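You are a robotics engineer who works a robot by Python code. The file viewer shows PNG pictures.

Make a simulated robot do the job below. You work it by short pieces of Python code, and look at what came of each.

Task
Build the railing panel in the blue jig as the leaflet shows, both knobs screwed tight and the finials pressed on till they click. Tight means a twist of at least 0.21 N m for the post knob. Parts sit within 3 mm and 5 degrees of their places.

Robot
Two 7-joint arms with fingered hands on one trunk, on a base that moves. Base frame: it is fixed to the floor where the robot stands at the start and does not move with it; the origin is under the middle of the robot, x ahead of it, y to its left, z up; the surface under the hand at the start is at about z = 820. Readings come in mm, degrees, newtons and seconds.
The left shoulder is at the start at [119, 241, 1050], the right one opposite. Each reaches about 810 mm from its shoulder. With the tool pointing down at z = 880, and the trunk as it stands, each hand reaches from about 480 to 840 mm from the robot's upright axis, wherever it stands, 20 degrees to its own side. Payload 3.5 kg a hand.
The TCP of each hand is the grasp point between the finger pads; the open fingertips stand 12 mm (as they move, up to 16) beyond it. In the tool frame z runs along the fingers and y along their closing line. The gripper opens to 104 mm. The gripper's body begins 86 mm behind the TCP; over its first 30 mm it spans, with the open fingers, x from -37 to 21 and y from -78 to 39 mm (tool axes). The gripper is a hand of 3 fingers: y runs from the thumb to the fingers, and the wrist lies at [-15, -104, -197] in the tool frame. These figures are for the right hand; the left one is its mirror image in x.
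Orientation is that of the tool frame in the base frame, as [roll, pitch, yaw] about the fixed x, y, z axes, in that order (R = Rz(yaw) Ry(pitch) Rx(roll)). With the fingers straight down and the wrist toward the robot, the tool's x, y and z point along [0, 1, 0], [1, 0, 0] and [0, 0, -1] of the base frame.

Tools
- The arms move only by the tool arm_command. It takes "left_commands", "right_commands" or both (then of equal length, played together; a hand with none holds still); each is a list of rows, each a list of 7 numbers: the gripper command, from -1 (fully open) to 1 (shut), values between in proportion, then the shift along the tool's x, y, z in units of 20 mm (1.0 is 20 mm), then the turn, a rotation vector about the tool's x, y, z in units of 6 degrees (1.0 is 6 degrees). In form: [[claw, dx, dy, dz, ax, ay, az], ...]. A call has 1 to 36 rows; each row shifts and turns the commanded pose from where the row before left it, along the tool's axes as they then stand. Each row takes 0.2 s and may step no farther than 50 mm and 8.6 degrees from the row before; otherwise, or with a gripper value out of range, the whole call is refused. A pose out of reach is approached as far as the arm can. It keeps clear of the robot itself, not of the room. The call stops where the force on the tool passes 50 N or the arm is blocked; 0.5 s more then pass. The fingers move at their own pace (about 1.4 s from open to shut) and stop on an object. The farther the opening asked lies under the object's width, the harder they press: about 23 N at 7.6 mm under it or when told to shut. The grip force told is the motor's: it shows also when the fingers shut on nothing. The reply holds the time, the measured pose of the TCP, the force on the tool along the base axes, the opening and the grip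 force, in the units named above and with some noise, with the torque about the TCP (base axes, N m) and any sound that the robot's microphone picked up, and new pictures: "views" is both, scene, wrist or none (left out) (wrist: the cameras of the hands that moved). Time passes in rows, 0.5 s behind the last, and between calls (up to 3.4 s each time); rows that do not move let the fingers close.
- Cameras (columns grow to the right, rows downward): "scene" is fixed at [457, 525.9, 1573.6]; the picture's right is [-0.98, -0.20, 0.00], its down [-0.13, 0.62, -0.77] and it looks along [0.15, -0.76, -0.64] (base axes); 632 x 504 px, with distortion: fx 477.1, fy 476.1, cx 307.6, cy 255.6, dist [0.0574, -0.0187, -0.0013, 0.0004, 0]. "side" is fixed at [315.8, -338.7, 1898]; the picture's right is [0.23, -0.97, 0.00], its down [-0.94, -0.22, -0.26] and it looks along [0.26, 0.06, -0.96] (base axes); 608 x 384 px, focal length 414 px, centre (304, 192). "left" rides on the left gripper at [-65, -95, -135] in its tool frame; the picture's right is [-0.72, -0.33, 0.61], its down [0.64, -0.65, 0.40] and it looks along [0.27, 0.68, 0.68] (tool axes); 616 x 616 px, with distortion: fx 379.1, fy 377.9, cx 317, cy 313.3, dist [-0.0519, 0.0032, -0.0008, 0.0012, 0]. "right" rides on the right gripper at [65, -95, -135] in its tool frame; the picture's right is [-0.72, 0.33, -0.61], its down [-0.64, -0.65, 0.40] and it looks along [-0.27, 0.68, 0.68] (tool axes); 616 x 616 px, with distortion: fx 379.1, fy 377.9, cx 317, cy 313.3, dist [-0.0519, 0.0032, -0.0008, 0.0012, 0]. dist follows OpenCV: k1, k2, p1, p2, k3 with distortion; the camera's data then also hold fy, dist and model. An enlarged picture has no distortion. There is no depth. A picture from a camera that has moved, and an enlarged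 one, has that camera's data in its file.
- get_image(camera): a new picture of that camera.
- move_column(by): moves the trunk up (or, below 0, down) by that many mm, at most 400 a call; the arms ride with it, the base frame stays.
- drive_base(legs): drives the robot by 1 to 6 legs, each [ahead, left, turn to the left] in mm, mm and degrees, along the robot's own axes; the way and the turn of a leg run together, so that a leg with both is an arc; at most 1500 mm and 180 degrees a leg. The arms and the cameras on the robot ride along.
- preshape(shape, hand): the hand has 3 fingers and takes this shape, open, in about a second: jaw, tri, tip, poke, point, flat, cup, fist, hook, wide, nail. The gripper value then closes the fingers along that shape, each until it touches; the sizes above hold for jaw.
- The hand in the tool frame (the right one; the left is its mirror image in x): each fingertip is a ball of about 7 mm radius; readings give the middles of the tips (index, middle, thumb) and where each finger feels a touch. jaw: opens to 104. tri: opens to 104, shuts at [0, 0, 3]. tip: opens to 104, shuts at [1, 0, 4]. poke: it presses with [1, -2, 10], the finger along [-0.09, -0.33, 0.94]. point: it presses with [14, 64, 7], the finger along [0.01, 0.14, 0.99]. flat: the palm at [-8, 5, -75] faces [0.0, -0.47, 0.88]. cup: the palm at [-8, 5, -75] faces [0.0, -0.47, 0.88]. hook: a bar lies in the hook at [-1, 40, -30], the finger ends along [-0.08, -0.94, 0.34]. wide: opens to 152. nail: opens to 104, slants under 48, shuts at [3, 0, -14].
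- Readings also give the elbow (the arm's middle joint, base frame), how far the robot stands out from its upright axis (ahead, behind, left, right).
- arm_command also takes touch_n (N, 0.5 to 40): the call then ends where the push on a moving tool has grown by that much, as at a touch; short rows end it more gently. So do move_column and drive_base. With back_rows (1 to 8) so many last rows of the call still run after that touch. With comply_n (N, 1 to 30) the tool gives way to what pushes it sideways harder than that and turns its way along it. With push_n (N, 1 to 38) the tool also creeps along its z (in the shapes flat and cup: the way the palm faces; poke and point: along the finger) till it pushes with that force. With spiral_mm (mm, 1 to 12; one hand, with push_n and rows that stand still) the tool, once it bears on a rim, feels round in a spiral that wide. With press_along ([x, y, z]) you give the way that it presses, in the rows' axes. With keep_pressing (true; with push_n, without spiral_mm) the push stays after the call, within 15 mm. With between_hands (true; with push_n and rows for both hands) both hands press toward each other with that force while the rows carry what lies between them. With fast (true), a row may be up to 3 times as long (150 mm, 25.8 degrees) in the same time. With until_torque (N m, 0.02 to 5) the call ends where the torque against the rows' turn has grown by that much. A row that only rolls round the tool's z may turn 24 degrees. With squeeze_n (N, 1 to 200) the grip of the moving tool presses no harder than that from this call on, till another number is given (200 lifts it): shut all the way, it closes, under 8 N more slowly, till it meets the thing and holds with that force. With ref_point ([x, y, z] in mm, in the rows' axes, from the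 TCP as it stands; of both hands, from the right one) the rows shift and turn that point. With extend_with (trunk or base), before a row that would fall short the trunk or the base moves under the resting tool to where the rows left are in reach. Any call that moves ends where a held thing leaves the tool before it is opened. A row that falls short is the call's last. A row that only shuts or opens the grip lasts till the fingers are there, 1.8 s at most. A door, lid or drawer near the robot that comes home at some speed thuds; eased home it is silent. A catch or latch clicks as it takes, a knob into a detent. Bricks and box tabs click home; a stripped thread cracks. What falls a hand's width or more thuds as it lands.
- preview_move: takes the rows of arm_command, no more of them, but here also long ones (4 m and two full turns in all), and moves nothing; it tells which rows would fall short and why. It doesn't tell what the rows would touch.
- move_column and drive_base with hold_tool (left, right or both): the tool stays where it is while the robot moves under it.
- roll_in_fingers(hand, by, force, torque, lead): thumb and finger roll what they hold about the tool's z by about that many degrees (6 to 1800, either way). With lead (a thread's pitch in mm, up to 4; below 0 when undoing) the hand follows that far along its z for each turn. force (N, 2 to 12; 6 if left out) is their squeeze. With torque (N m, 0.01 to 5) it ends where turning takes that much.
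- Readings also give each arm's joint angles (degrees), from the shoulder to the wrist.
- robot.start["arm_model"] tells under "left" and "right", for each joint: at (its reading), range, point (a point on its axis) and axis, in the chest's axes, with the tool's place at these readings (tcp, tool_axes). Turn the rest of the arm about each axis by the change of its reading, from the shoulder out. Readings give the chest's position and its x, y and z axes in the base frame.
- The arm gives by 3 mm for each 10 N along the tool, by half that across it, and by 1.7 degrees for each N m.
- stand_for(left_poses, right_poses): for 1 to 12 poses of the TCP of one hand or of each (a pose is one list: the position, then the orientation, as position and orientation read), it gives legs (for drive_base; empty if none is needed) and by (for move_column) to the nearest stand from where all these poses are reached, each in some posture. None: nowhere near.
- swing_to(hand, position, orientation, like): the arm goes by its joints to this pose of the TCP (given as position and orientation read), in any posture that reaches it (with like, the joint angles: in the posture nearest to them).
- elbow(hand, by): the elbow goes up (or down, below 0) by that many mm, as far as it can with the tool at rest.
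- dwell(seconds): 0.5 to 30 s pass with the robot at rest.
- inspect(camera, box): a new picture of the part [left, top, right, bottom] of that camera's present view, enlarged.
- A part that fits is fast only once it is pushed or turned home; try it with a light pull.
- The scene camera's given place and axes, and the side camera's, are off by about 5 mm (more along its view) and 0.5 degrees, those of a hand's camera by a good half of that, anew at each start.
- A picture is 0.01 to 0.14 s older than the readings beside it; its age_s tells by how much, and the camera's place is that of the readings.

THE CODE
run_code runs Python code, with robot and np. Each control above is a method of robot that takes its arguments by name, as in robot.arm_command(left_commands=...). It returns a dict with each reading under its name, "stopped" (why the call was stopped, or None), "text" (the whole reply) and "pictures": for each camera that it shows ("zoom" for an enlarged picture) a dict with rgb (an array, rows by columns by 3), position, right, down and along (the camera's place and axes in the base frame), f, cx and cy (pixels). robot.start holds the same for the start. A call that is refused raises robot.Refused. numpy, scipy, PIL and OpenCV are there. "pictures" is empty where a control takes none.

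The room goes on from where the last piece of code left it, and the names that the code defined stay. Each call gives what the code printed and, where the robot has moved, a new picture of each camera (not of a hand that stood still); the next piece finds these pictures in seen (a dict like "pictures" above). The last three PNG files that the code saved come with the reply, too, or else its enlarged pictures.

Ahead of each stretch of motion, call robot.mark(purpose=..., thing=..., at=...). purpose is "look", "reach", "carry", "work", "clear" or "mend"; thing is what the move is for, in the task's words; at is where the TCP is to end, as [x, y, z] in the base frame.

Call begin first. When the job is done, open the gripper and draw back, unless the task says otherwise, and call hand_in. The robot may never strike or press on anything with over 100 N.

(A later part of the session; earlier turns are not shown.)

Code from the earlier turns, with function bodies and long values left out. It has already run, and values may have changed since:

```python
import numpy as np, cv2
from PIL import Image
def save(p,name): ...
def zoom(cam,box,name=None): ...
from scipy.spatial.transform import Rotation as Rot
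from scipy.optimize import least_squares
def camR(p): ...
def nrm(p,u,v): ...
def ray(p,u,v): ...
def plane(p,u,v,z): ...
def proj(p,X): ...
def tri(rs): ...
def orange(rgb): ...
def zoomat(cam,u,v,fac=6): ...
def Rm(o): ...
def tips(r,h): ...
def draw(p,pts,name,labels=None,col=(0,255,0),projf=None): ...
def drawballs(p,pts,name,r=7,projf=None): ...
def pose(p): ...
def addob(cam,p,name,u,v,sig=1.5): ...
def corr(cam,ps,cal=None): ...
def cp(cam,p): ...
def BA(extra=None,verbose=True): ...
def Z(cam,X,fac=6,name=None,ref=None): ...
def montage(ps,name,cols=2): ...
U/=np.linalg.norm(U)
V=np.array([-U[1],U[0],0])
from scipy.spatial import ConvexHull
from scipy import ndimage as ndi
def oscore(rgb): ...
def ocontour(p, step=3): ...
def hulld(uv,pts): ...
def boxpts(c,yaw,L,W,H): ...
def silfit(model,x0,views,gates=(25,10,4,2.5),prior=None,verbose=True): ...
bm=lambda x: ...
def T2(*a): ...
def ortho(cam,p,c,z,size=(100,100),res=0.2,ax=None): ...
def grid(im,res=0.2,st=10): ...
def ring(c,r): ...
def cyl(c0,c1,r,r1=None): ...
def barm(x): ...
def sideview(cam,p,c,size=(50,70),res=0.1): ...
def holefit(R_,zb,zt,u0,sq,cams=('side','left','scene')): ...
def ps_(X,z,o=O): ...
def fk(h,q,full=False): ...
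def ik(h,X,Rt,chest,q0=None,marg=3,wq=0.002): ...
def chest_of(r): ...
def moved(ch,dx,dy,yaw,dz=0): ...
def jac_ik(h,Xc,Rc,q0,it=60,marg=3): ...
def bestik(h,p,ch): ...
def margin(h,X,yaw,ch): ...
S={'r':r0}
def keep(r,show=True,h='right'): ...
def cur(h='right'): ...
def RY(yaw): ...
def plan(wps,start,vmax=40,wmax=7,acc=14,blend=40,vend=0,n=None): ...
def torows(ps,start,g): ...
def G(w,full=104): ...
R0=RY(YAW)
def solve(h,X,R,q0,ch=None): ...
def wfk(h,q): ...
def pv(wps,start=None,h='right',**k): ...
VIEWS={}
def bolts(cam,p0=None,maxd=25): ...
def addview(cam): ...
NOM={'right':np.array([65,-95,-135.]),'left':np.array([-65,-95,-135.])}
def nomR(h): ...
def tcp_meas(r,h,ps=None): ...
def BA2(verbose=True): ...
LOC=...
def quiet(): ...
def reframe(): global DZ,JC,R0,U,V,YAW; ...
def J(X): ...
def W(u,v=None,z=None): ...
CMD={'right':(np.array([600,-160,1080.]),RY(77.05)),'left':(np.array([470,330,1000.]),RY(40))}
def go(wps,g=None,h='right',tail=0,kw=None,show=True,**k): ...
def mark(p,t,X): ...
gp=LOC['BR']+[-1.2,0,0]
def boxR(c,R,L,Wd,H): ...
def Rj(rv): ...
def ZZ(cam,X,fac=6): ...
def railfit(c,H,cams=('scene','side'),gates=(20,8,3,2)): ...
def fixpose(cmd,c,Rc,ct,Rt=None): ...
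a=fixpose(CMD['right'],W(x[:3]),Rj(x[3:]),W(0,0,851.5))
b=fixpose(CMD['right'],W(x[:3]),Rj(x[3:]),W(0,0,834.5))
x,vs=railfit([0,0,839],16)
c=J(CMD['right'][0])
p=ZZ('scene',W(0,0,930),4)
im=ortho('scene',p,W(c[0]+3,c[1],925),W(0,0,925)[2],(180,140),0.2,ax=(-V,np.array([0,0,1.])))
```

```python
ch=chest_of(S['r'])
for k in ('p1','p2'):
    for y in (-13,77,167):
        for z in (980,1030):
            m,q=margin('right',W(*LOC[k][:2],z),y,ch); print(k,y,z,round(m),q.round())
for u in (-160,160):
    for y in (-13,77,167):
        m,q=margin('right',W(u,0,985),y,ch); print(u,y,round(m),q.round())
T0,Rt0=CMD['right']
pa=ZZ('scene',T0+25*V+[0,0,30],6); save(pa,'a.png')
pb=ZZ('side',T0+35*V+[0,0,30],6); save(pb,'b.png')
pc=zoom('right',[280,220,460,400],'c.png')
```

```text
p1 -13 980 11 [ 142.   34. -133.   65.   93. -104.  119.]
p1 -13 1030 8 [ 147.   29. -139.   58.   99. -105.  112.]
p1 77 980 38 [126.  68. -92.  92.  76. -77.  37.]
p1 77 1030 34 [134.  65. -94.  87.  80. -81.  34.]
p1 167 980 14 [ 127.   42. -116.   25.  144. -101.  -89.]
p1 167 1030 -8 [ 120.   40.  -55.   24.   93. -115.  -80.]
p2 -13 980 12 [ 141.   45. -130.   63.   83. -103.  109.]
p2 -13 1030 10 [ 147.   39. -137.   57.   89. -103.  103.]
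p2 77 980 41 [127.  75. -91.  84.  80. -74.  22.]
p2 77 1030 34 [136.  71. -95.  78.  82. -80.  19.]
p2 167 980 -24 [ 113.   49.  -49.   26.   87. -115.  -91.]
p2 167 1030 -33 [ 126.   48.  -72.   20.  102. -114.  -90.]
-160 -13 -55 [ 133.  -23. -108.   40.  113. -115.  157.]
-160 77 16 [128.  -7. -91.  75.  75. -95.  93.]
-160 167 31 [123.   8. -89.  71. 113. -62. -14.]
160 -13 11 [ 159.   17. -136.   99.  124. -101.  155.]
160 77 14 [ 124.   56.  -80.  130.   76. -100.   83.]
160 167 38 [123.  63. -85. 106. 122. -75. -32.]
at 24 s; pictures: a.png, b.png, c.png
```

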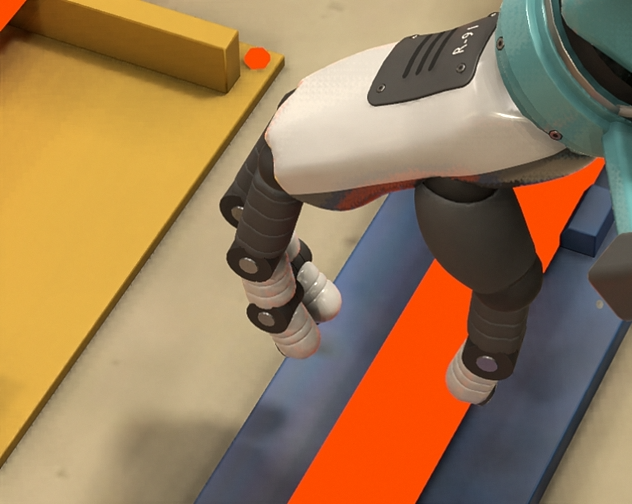

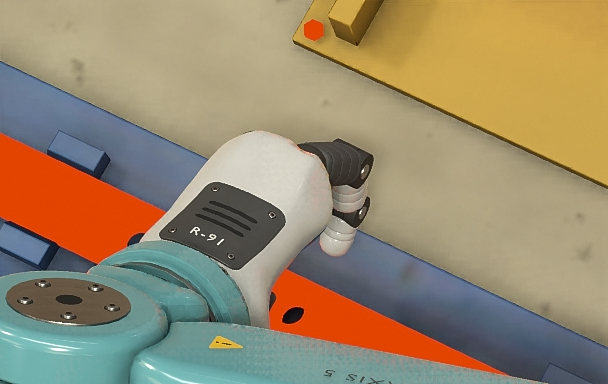

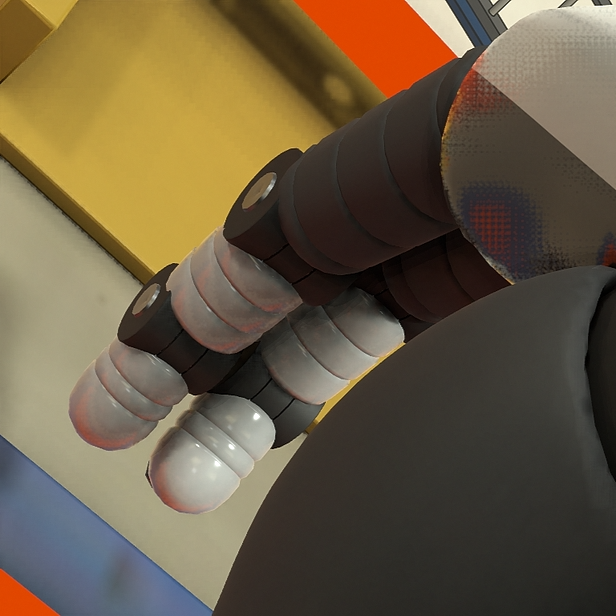

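```python
def tool(X): return Rt0.T@(np.array(X)-T0)
for a in [(('scene',pa,249,265),('right',pc,260,190)),(('scene',pa,265,320),('right',pc,146,299)),(('scene',pa,298,338),('right',pc,117,401)),(('scene',pa,321,300),('right',pc,196,467),('side',pb,335,241))]:
    X,e=T2(*a); print(tool(X),e)
for cam,p,uv,xs in (('scene',pa,(234,212),(-3,-6,-9)),('side',pb,(366,170),(-18,-22,-26)),('scene',pa,(486,364),(6,9))):
    o,d=ray(cp(cam,p),*uv); o=tool(o); d=Rt0.T@d
    print(cam,[ (o+d*(x-o[0])/d[0]) for x in xs])
quiet()
```

```text
[ 13.83  41.76 -31.8 ] 0.17915878336389232
[11.24 38.24 -5.3 ] 0.17864798166427392
[ 2.69 30.96  8.38] 0.3387532634440165
[-12.01  28.88   4.39] 1.085555840457044
scene [array([ -3.  ,  55.4 , -33.76]), array([ -6.  ,  57.03, -30.26]), array([ -9.  ,  58.66, -26.77])]
side [array([-18.  ,  55.31, -27.79]), array([-22.  ,  51.99, -40.72]), array([-26.  ,  48.67, -53.65])]
scene [array([  6.  , -36.05, -13.38]), array([  9.  , -37.21, -17.04])]
at 24 s; pictures: q.png
```

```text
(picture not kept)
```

```python
pu,pv_=LOC['p1'][0]-2.2,LOC['p1'][1]+1.0
mark('reach','post',W(pu,pv_,981))
r=go([(W(60,10,975),R0),(W(pu-15,110,1050),R0),(W(pu,pv_,1048),R0),(W(pu,pv_,981),R0)],g=G(41),blend=[60,30,18],vmax=40,acc=10)
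addview('right');BA2();reframe();print(J(VIEWS[list(VIEWS)[-1]]['tcp'][0]))
montage([ZZ('scene',W(pu,pv_,990),6),ZZ('side',W(pu,pv_+20,990),6)],'a.png')
```

```text
t 27.4 stop: None | J [332.62 162.67 981.73] ori [-179.8, -0.1, 77.1] F [0.0, -0.3, -1.0] T [0.04, 0.0, 0.04] w 39.7 0.1
    right joints allow a turn about the tool's z of: [120.0, -90.0]
    rows 17 cmd [333.23 161.34 981.  ] q [113.0, 67.2, -74.7, 91.9, 71.3, -81.7, 35.9] tips [[5.4, 28.3, 4.1], [-10.8, 27.3, 4.2], [0.6, -29.4, 2.7]]
right7 ['S1', 'S2', 'S4']
scene [-2.14  2.44 -2.19  0.48 -0.27 -0.06] [1.44 1.33 1.1  0.08 0.09 0.08]
side [ 0.54  2.93  3.38  0.55 -0.01 -0.06] [2.38 3.39 1.33 0.18 0.12 0.07]
left [-1.39 -0.86 -1.51 -0.06 -0.2   0.03] [0.79 0.74 1.01 0.08 0.1  0.08]
right [-0.82  0.48 -0.41 -0.25  0.19 -0.08] [0.64 0.7  1.   0.09 0.08 0.07]
JC [577.78 -68.96 833.01] [0.77 0.69 0.89] yaw 77.06864075243652 cost 16.367141065245328 205
left4 [ 0.11 -0.61  0.43 -0.04 -0.04 -0.01]
right5 [ 0.02  0.47 -0.66  0.08  0.01  0.15]
right6 [ 0.41  0.23  0.46 -0.   -0.01 -0.03]
right7 [-0.38 -0.26 -0.32  0.    0.02 -0.06]
[334.57 160.42 981.15]
at 27 s; pictures: scene, right, side, a.png
```

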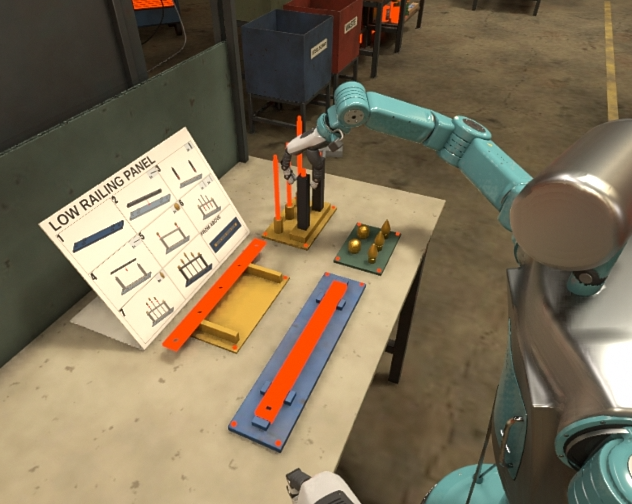

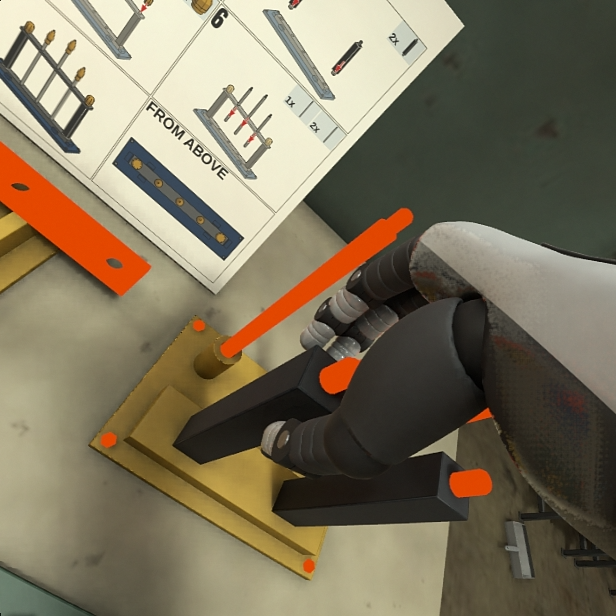

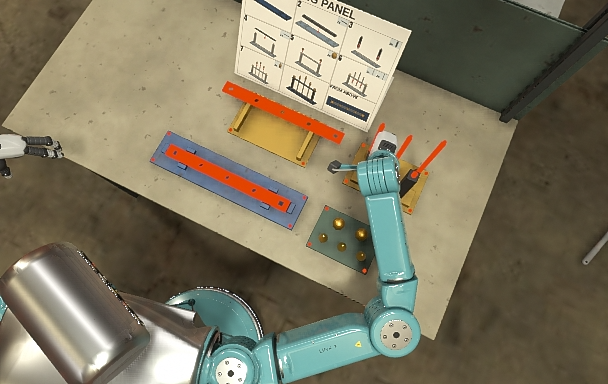

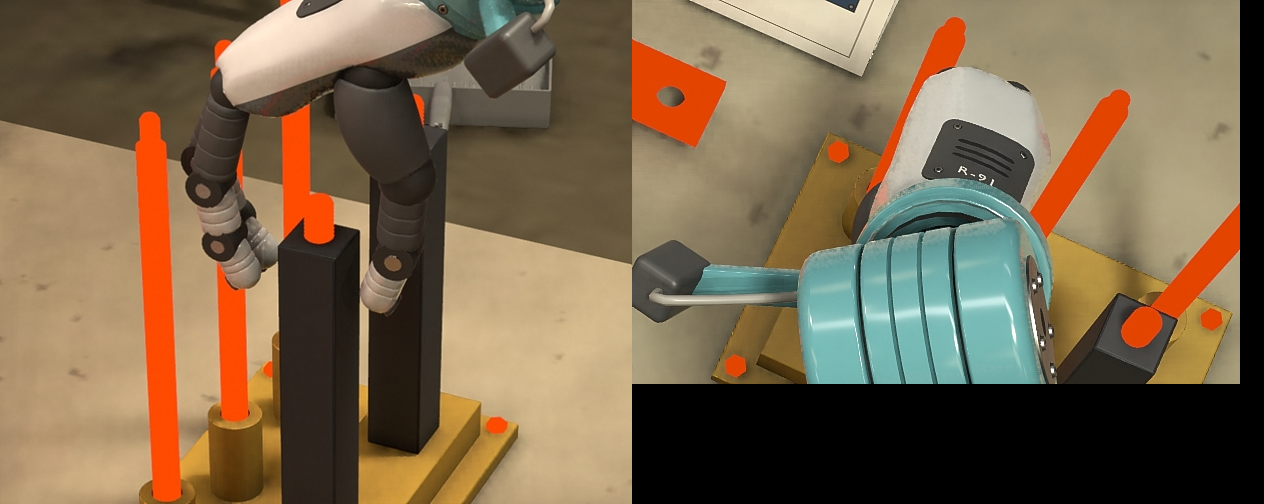

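```python
def edgefit_rail(c,H,cams=('scene','side')):
    vs=[(cam,ZZ(cam,W(c[0]+u,c[1],c[2]))) for cam in cams for u in (-165,0,165)]
    return silfit(lambda x:boxR(W(x[:3]),Rj([0,0,x[3]]),360,32,H),[*c,0],vs,gates=(6,3,1.5,1)),vs
RAIL,vs=edgefit_rail([0,0,838.5],16)
def live(p,vid=None):
    """picture of the right camera with the pose found from the bolts"""
    X,R=VIEWS[vid or list(VIEWS)[-1]]['tcp']; Rc=nomR('right')@R.T
    q=dict(p); q.update(position=X+R@NOM['right'],right=Rc[0],down=Rc[1],along=Rc[2]); return q
def intool(p,u,v,z,h='right'):
    """point of a hand-camera picture on the tool plane z"""
    o,R=corr(h,dict(position=NOM[h],R=nomR(h))); d=R.T@np.array([*nrm(p,u,v),1]); return o+d*(z-o[2])/d[2]
def toolproj(p,X,h='right'):
    o,R=corr(h,dict(position=NOM[h],R=nomR(h))); q=dict(p); q.update(position=o,right=R[0],down=R[1],along=R[2]); return q if X is None else proj(q,X)
pc=zoom('right',[240,300,400,460])
im=np.ascontiguousarray(pc['rgb']).copy()
q=cp('right',live(pc))
for X in boxR(W(LOC['p1'][0],LOC['p1'][1],994.3),Rj([0,0,0]),24,24,0):
    u,v=proj(q,X); cv2.drawMarker(im,(int(u),int(v)),(0,255,0),cv2.MARKER_CROSS,9,1)
for t in S['r']['right_fingertips']:
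    u,v=toolproj(pc,t); cv2.circle(im,(int(u),int(v)),int(pc['f']*7/np.linalg.norm(np.array(t)-NOM['right'])),(0,255,255),1)
Image.fromarray(im).save('a.png')
```

```text
fit [ -0.18  -0.13 838.53  -0.06] rms 0.21 [179, 312, 197, 242, 378, 224]
at 27 s; pictures: a.png
```

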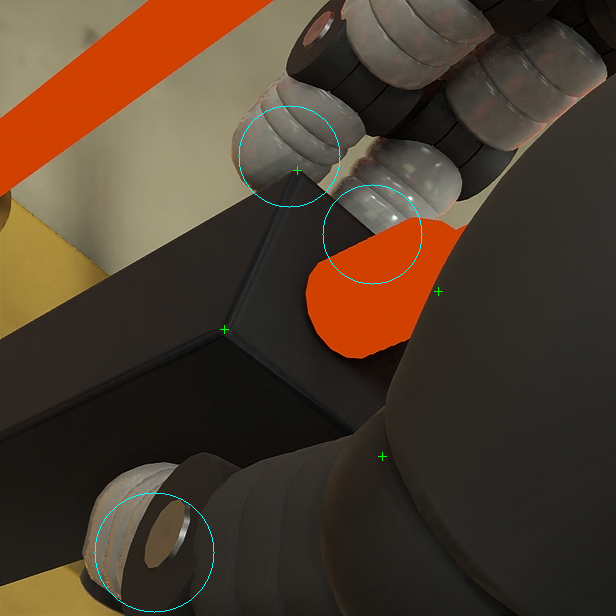

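```python
c=J(CMD['right'][0])+[-1.2,0.8,0]
mark('reach','post',W(c))
r=go([(W(c),R0)],n=1,tail=1,g=lambda n:[G(41),1])
```

```text
t 28.9 stop: None | J [331.23 161.34 980.73] ori [-179.9, -0.1, 77.1] F [0.2, 0.3, -0.4] T [0.01, -0.03, -0.03] w 15.6 22.6
    right_touch: [[6.5, 10.1, 4.5], [-12.3, 10.3, 4.6], [-0.4, -15.2, 3.5]]
    right joints allow a turn about the tool's z of: [120.0, -90.0]
    rows 2 cmd [332.16 161.77 980.9 ] q [113.0, 67.0, -74.7, 91.8, 71.2, -81.7, 36.1] tips [[6.5, 13.8, 4.9], [-10.8, 14.2, 4.5], [0.0, -19.6, 3.2]]
at 29 s; pictures: scene, right, side
```

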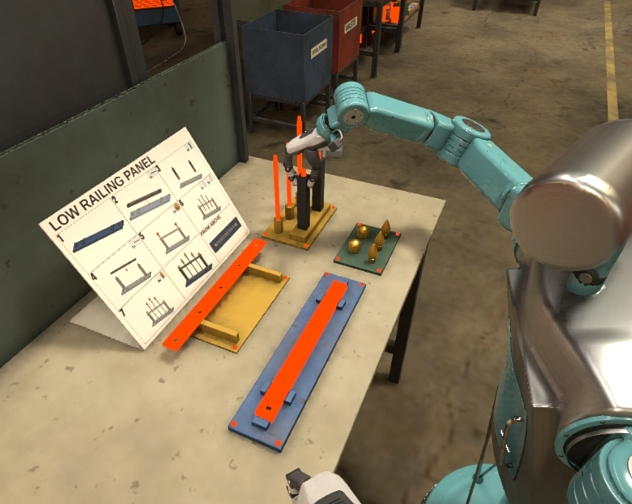

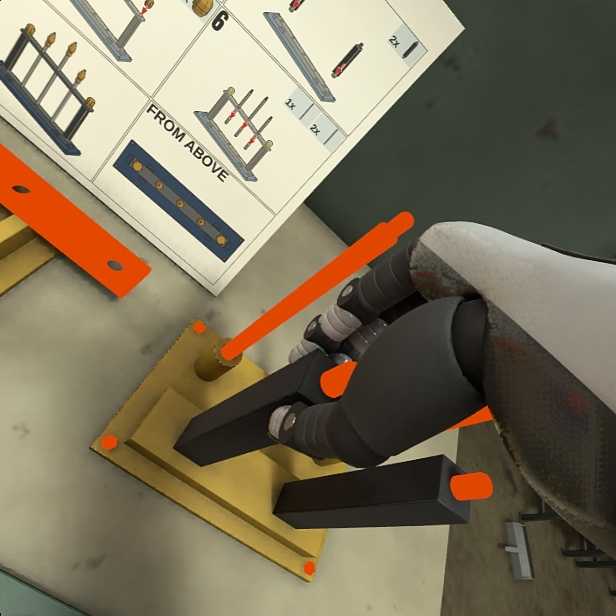

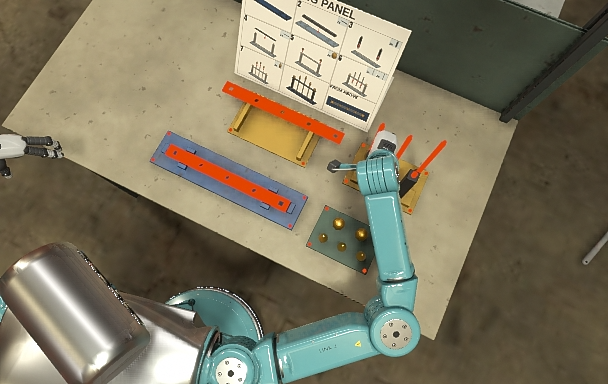

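```python
c=J(CMD['right'][0])
mark('carry','post',W(-162.5,2.4,983))
ps1=go([(W(c[0],c[1],1008),R0)],vmax=8,acc=4,vend=5,kw=dict(views='none'))
```

```text
t 30.3 stop: None | J [ 332.05  160.91 1008.53] ori [-179.9, -0.2, 77.2] F [-0.3, -0.6, -2.5] T [-0.01, -0.02, 0.0] w 14.1 22.9
    right_touch: [[1.7, 10.0, 4.5], [-10.1, 9.1, 2.3], [-0.2, -14.9, 2.6]]
    right joints allow a turn about the tool's z of: [110.0, -80.0]
    rows 5 cmd [ 332.16  161.77 1008.  ] q [115.7, 65.1, -73.0, 89.2, 72.1, -85.5, 34.2] tips [[1.1, 13.2, 4.9], [-11.2, 13.2, 3.3], [0.0, -19.6, 3.2]]
at 30 s; pictures: scene, right, side
```

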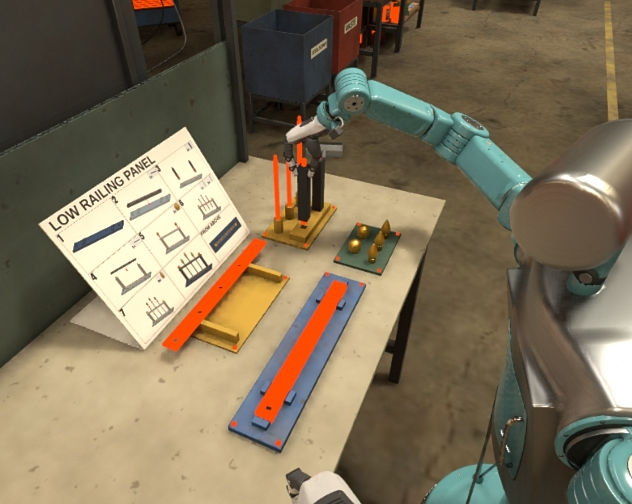

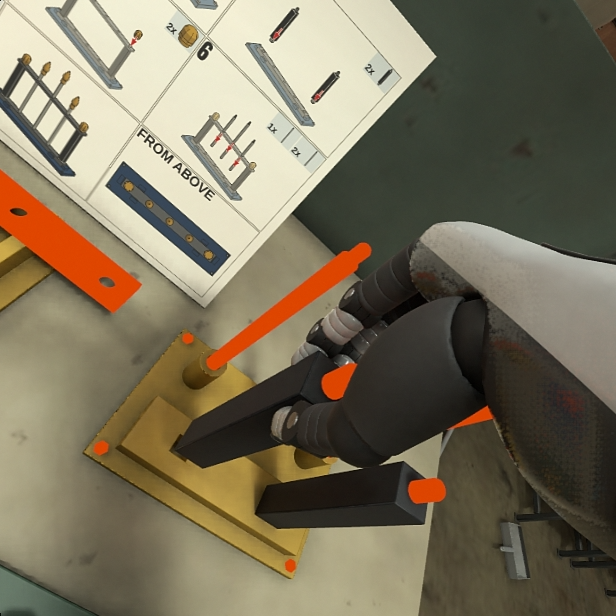

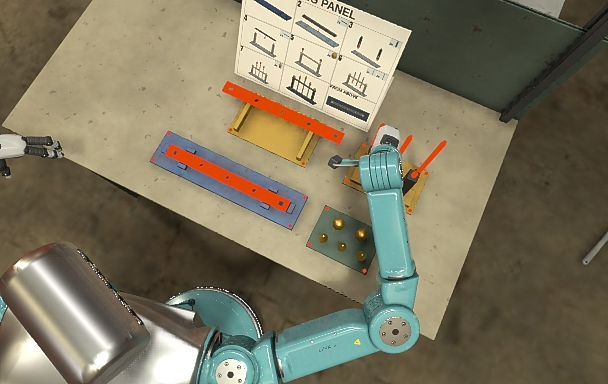

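```python
c=J(CMD['right'][0])
pa=ZZ('scene',W(335,160,940),5); pb=ZZ('scene',W(335,160,870),6); pc=zoom('right',[160,320,380,490]); pd=zoom('right',[150,400,250,500])
montage([pa,pb,pc,pd],'a.png')
```

```text
at 30 s; pictures: a.png
```

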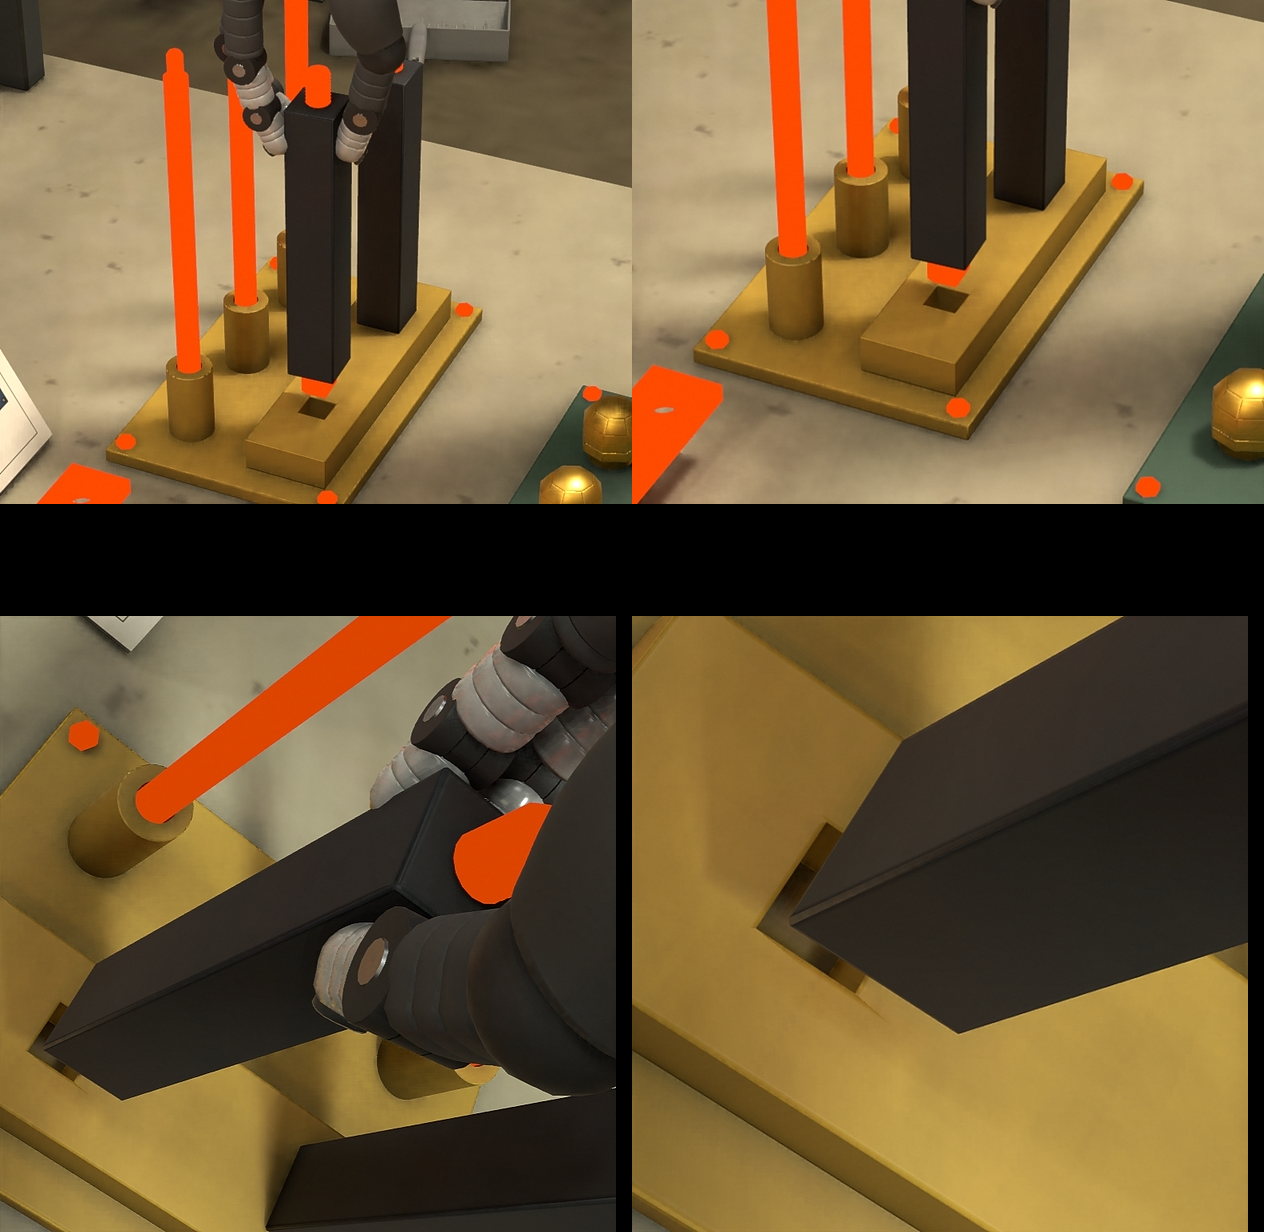

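```python
def edgepts(q,M,rng,step=8,trim=6,ming=6):
    uv=proj(q,M); h=ConvexHull(uv); P=uv[h.vertices]; rgb=ndi.gaussian_filter(np.asarray(q['rgb']).astype(float),(0.8,0.8,0)); H,Wd=rgb.shape[:2]
    pts=[];ns=[]
    for a,b in zip(P,np.roll(P,-1,0)):
        L=np.linalg.norm(b-a)
        if L<1e-3: continue
        t=(b-a)/L; n=np.array([t[1],-t[0]])
        for s in (np.arange(trim,L-trim,step) if L>2*trim+1 else [L/2]): pts.append(a+t*s);ns.append(n)
    pts=np.array(pts);ns=np.array(ns); ok=(pts[:,0]>rng+2)&(pts[:,0]<Wd-rng-3)&(pts[:,1]>rng+2)&(pts[:,1]<H-rng-3); pts=pts[ok];ns=ns[ok]
    if not len(pts): return pts
    ts=np.arange(-rng,rng+.01,0.5); Sx=pts[:,None]+ts[None,:,None]*ns[:,None]
    prof=np.stack([ndi.map_coordinates(rgb[...,i],[Sx[...,1],Sx[...,0]],order=1) for i in range(3)],-1)
    g=np.linalg.norm(np.gradient(prof,axis=1),axis=-1)*2
    k=g[:,1:-1].argmax(1)+1; i=np.arange(len(k)); a,b,c=g[i,k-1],g[i,k],g[i,k+1]
    off=np.clip(0.5*(a-c)/(a-2*b+c-1e-9),-1,1); ok=(b>ming)&(b>=a)&(b>=c)
    return (pts+(ts[k]+off*.5)[:,None]*ns)[ok]
def edgefit(model,x0,qs,rngs=(20,10,5,3),prior=None,out=None):
    x=np.array(x0,float)
    for rng in rngs:
        Ms=model(x); data=[(q,j,edgepts(q,M,rng)) for q in qs for j,M in enumerate(Ms)]; data=[d for d in data if len(d[2])]
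        def f(x):
            Ms=model(x); r=[hulld(proj(q,Ms[j]),p) for q,j,p in data]
            if prior: r.append(prior(x))
            return np.concatenate(r)
        s=least_squares(f,x,loss='cauchy',f_scale=max(0.7,rng/6),x_scale='jac'); x=s.x
    print('efit',x,'inliers',int((np.abs(s.fun)<1).sum()),'/',len(s.fun),'sd',np.sqrt(np.diag(np.linalg.pinv(s.jac.T@s.jac))))
    if out:
        ims=[]
        for q in qs:
            im=np.ascontiguousarray(q['rgb']).copy()
            for M in model(x):
                uv=proj(q,M); P=uv[ConvexHull(uv).vertices]; cv2.polylines(im,[np.round(P*8).astype(np.int32)],True,(0,255,0),1,cv2.LINE_AA,3)
            ims.append(im)
        montage(ims,out,2 if len(ims)<5 else 3)
    return x
def postM(x):  # x: middle of the shoulder (jig), turn
    R=Rj(x[3:6]); b=W(x[:3]); loc=lambda P:b+np.array(P)@R.T
    return [boxR(b+75*R[:,2],R,23.7,23.7,150), loc(np.vstack([cyl([0,0,150],[0,0,166.5],5.9),ring([0,0,168],4.5)]))]
def locate(cam='right'):
    vid=addview(cam); BA2(False); reframe(); X,R=VIEWS[vid]['tcp']; print('  tcp',J(X),Rot.from_matrix(R).as_euler('xyz',degrees=True),'cmd',J(CMD[cam][0])); return vid
def Q(cam,p,vid=None):
    if cam in NOM:
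        vid=vid or [v for v in VIEWS if v.startswith(cam)][-1]
        X,R=VIEWS[vid]['tcp']; Rc=nomR(cam)@R.T
        q=dict(p); q.update(position=X+R@NOM[cam],right=Rc[0],down=Rc[1],along=Rc[2]); return cp(cam,q)
    return cp(cam,p)
def ZQ(cam,X,fac=6): return Q(cam,ZZ(cam,X,fac))
mark('carry','post',W(-162.5,2.4,983))
r=go([(W(305,115,1022),R0),(W(-162.5,2.4,1022),R0),(W(-162.5,2.4,1006),R0)],blend=[30,10],vmax=42,acc=9)
locate()
qs=[ZQ('scene',W(-160,0,900),6),ZQ('scene',W(-160,0,990),6),ZQ('left',W(-160,0,890),4),ZQ('left',W(-160,0,990),4),Q('right',zoom('right',[160,300,380,520]))]
x=edgefit(postM,[-160,0,869.5,0,0,0],qs,out='a.png')
```

```text
t 34.3 stop: None | J [-162.71    2.78 1005.13] ori [-179.9, -0.1, 77.2] F [0.3, -0.6, -2.5] T [0.02, -0.03, -0.05] w 9.9 23.4
    right_touch: [[2.7, 3.0, 7.3], [-10.9, 14.9, 5.2], [-3.5, -8.1, 2.6]]
    right joints allow a turn about the tool's z of: [30.0, -120.0]
    rows 18 cmd [-162.5    2.4 1006. ] q [131.0, -7.9, -89.9, 71.4, 77.2, -95.4, 89.8] tips [[5.6, 3.1, 2.0], [-11.8, 19.1, 5.0], [-1.7, -13.7, 1.7]]
right8 ['J1', 'J2', 'J3', 'R4', 'S1', 'S2', 'S4']
  tcp [-161.8     1.99 1005.32] [-179.92    0.04   77.2 ] cmd [-162.51    2.57 1005.97]
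efit [-153.74   -2.81  867.12   -4.13    0.32   -6.36] inliers 370 / 528 sd [0.1  0.14 0.08 0.07 0.05 0.2 ]
at 34 s; pictures: scene, right, side, a.png
```

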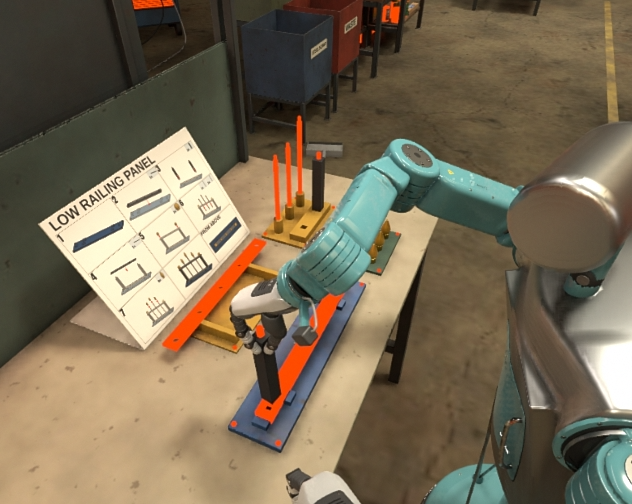

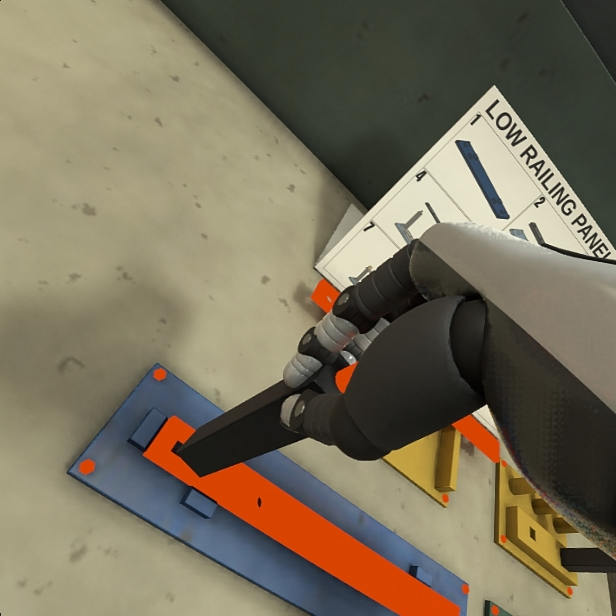

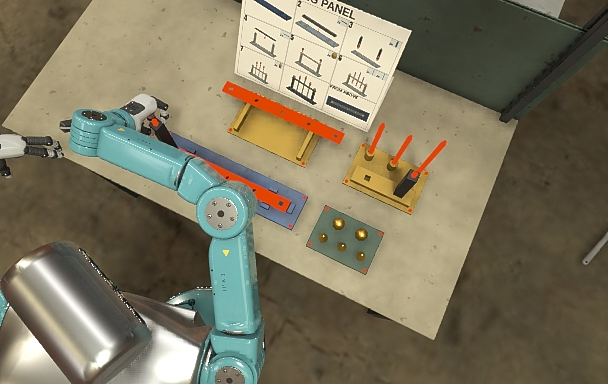

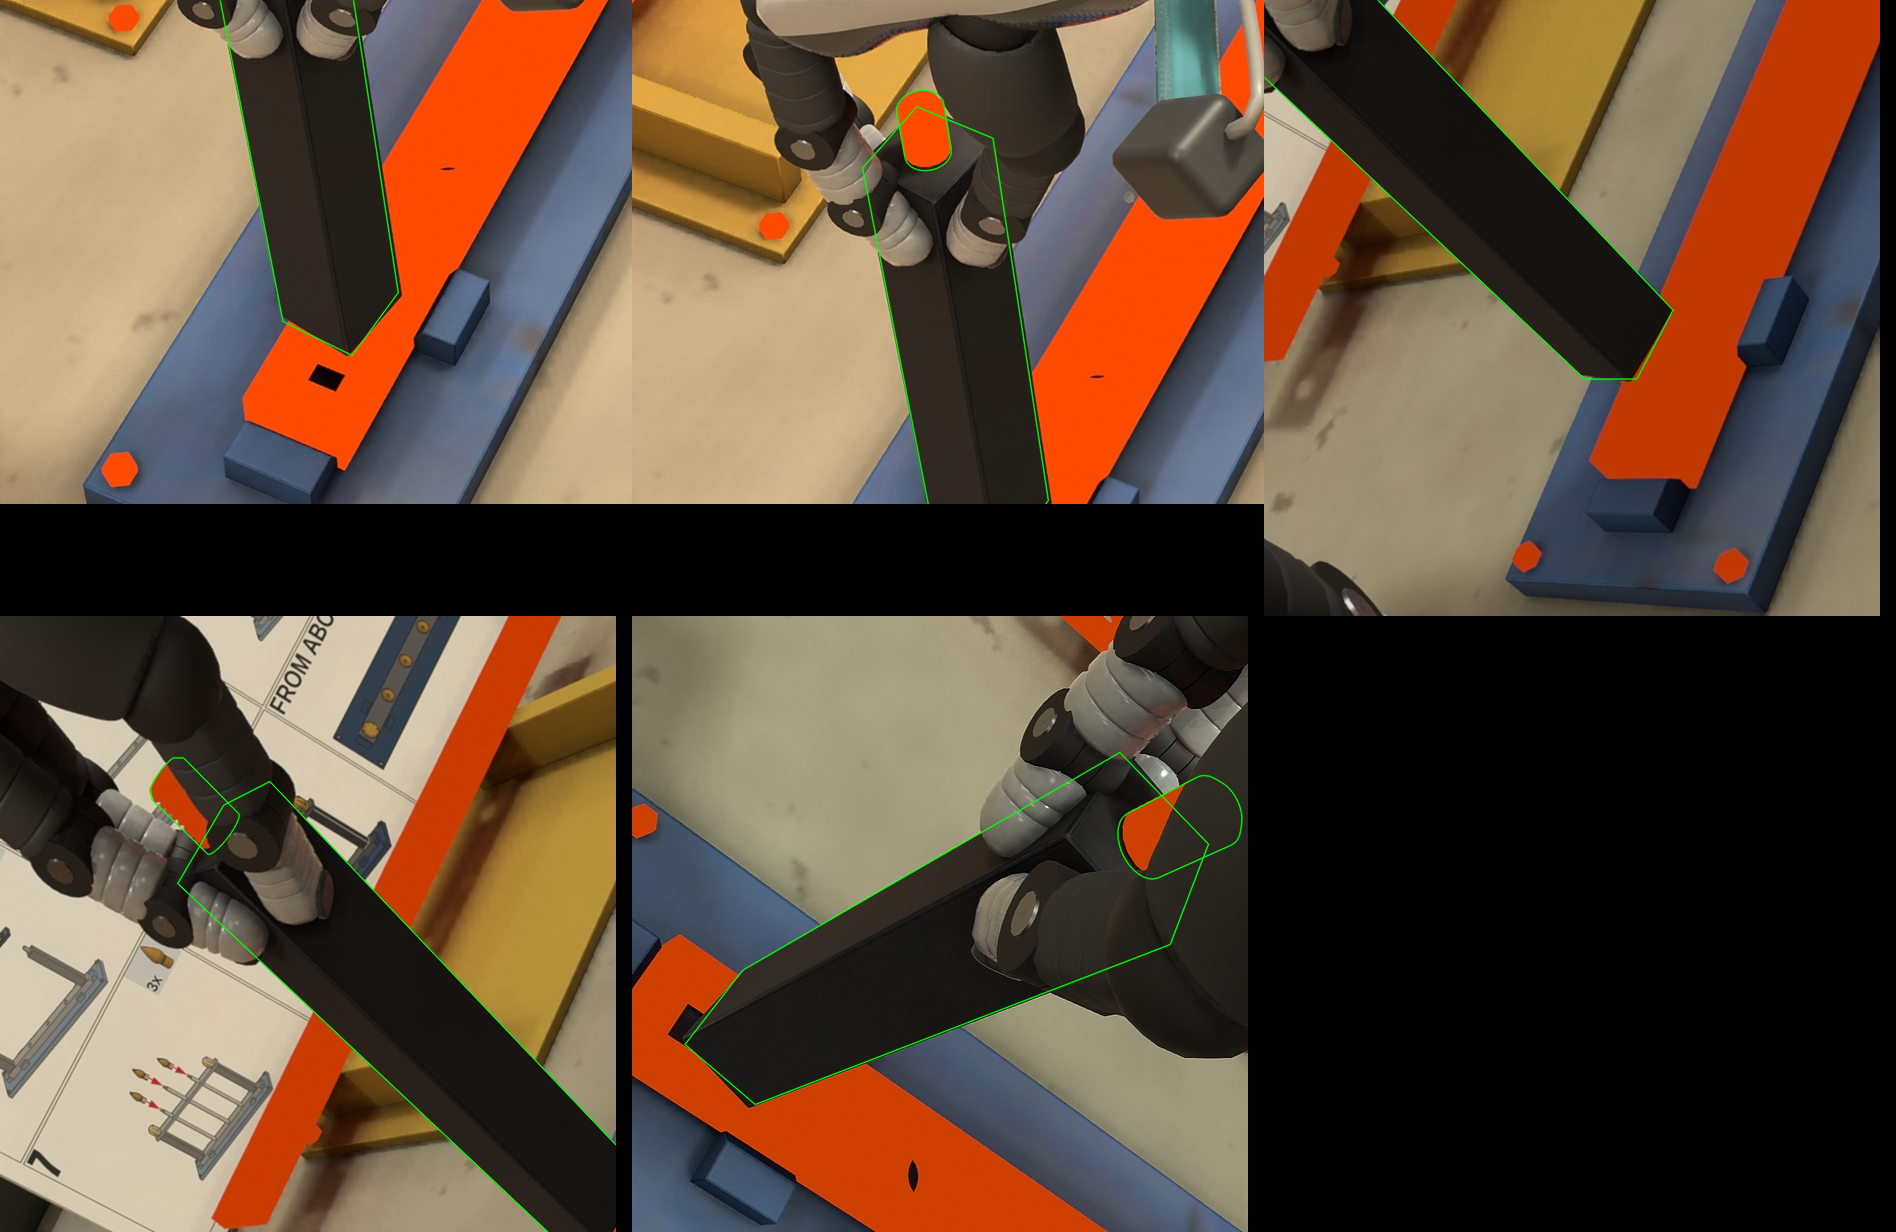

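```python
for y0 in (-15,-25):
    x=edgefit(postM,[-153.7,-2.8,867,-4.1,0.3,y0],qs,rngs=(8,5,3,2),out='a.png')
```

```text
efit [-155.06   -4.68  869.4    -4.56    0.54   -7.3 ] inliers 418 / 454 sd [0.08 0.1  0.13 0.06 0.04 0.18]
efit [-155.06   -4.68  869.34   -4.59    0.55   -7.27] inliers 421 / 453 sd [0.08 0.09 0.13 0.06 0.04 0.18]
at 34 s; pictures: a.png
```

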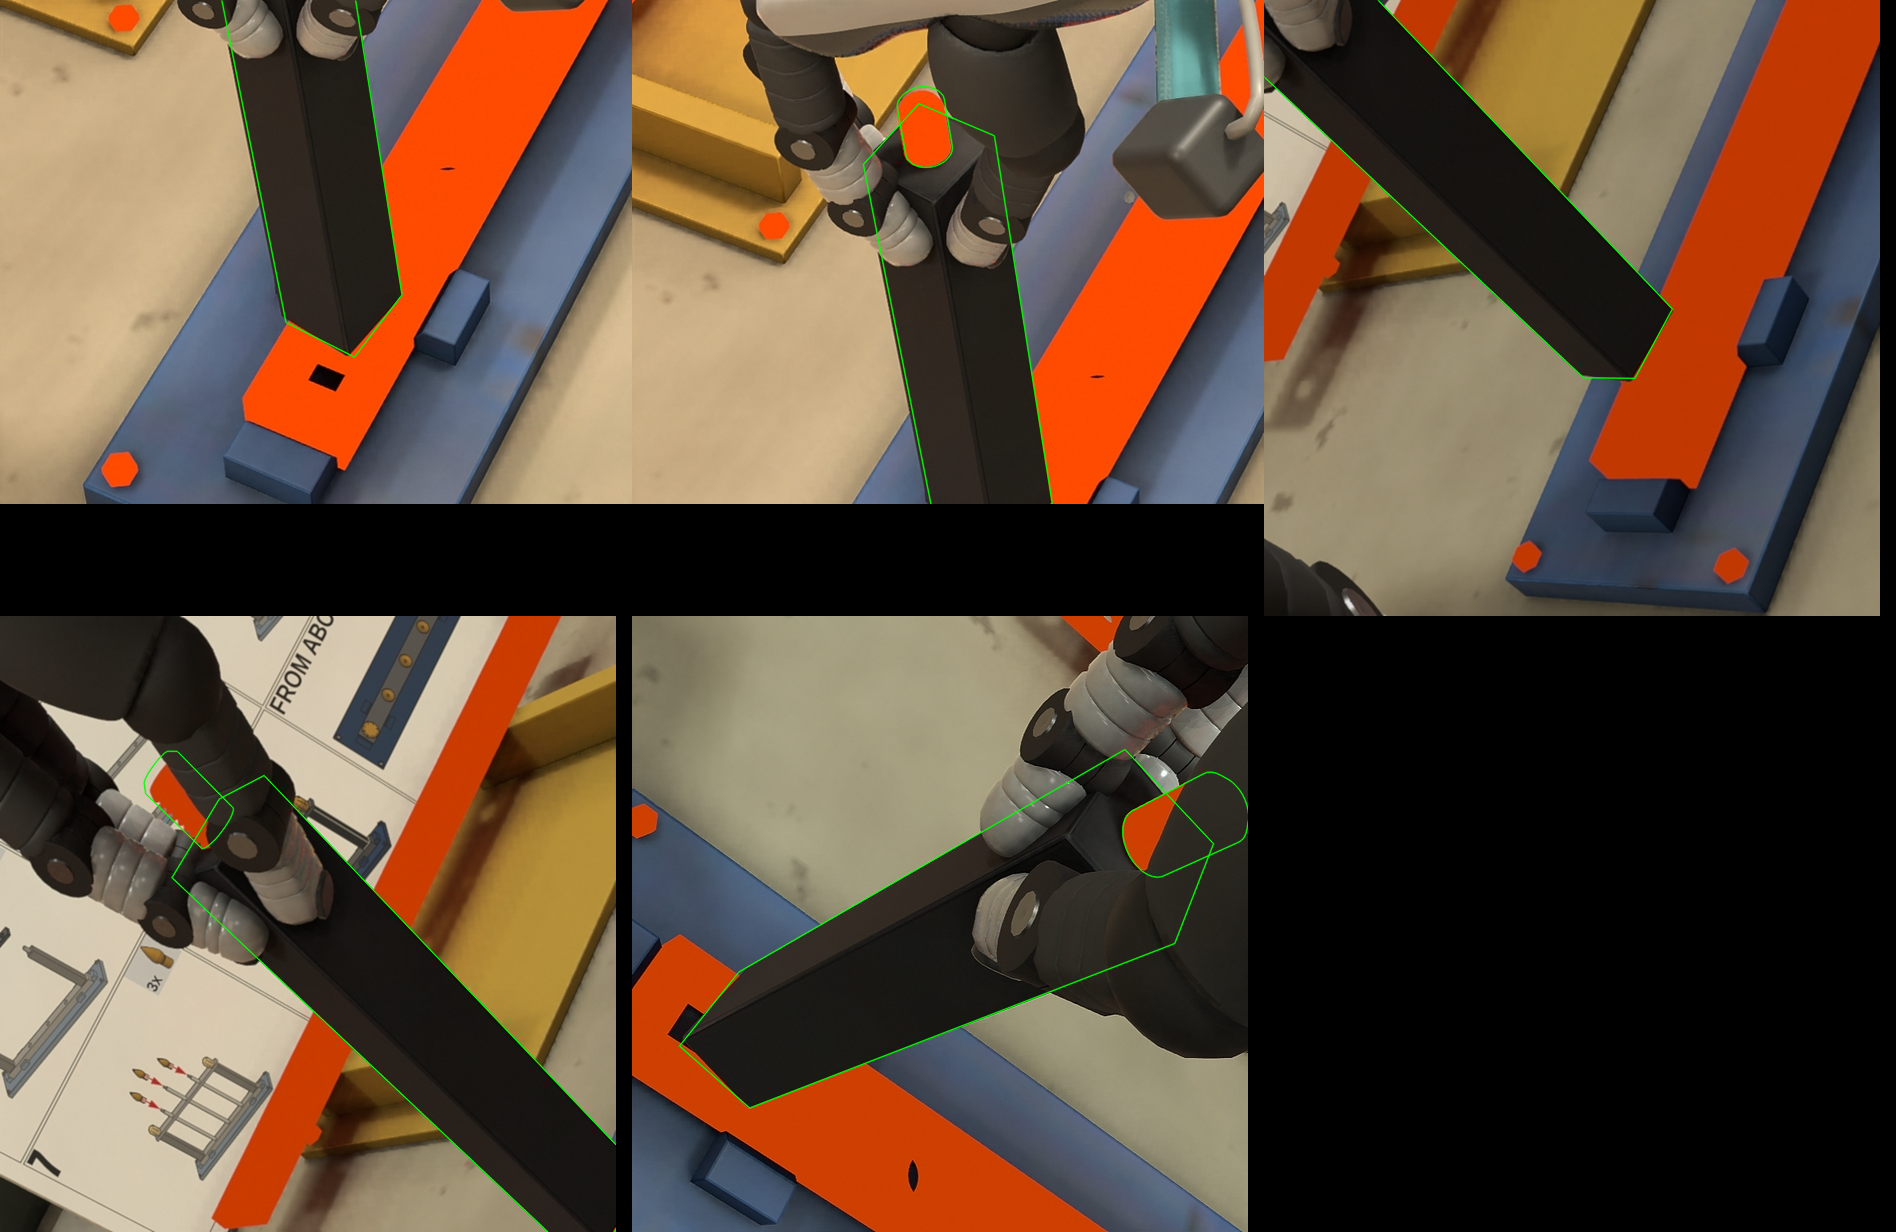

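```python
locate('left')
def bbox(w,z0,z1,b):
    P=[]
    for i in(-1,1):
        for j in(-1,1):
            for z,s in((z0,1),(z1,-1)):
                P+=[[i*w/2,j*(w/2-b),z+s*b],[i*(w/2-b),j*w/2,z+s*b],[i*(w/2-b),j*(w/2-b),z]]
    return np.array(P)
def postM(x,b=0.6,L=150,sl=18,w=24):
    R=Rj(x[3:6]); o=W(x[:3]); loc=lambda P:o+np.array(P)@R.T
    return [loc(bbox(w,0,L,b)), loc(np.vstack([cyl([0,0,L],[0,0,L+sl-1.5],5.9),ring([0,0,L+sl],4.5)]))]
qs=[ZQ('scene',W(-160,0,900),6),ZQ('scene',W(-160,0,990),6),ZQ('left',W(-160,0,890),4),ZQ('left',W(-160,0,990),4),Q('right',zoom('right',[160,300,380,520])),ZQ('side',W(-160,0,930),6)]
x=edgefit(lambda x:postM(x,*x[6:]),[-154.5,-4,868.5,-4.4,0.4,-8,0.6,150,18,24],qs,rngs=(10,6,4,3),out='a.png')
# the standing post, to check the model
q2=[ZQ('scene',W(425,160,900),6),ZQ('scene',W(425,160,980),6),ZQ('side',W(425,160,930),6)]
x2=edgefit(lambda x:postM(x,*x[6:]),[425.6,160.3,844.3,0,0,0,0.6,150,18,24],q2,rngs=(6,4,3))
```

```text
left9 ['J1', 'J2', 'J3', 'R4', 'S1', 'S2']
  tcp [-364.3  -192.75  997.42] [-179.99    0.03   39.94] cmd [-364.72 -193.95  998.99]
efit [-154.36   -3.51  868.68   -4.33    0.21  -11.85    0.44  150.08   16.47   24.76] inliers 633 / 666 sd [0.07 0.07 0.17 0.04 0.04 0.35 0.17 0.19 0.11 0.15]
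efit [425.08 160.08 844.43   0.    -0.02   0.01   0.98 150.71  16.66  25.08] inliers 326 / 334 sd [0.15 0.1  0.34 0.05 0.07 0.34 0.34 0.39 0.15 0.19]
at 34 s; pictures: a.png
```

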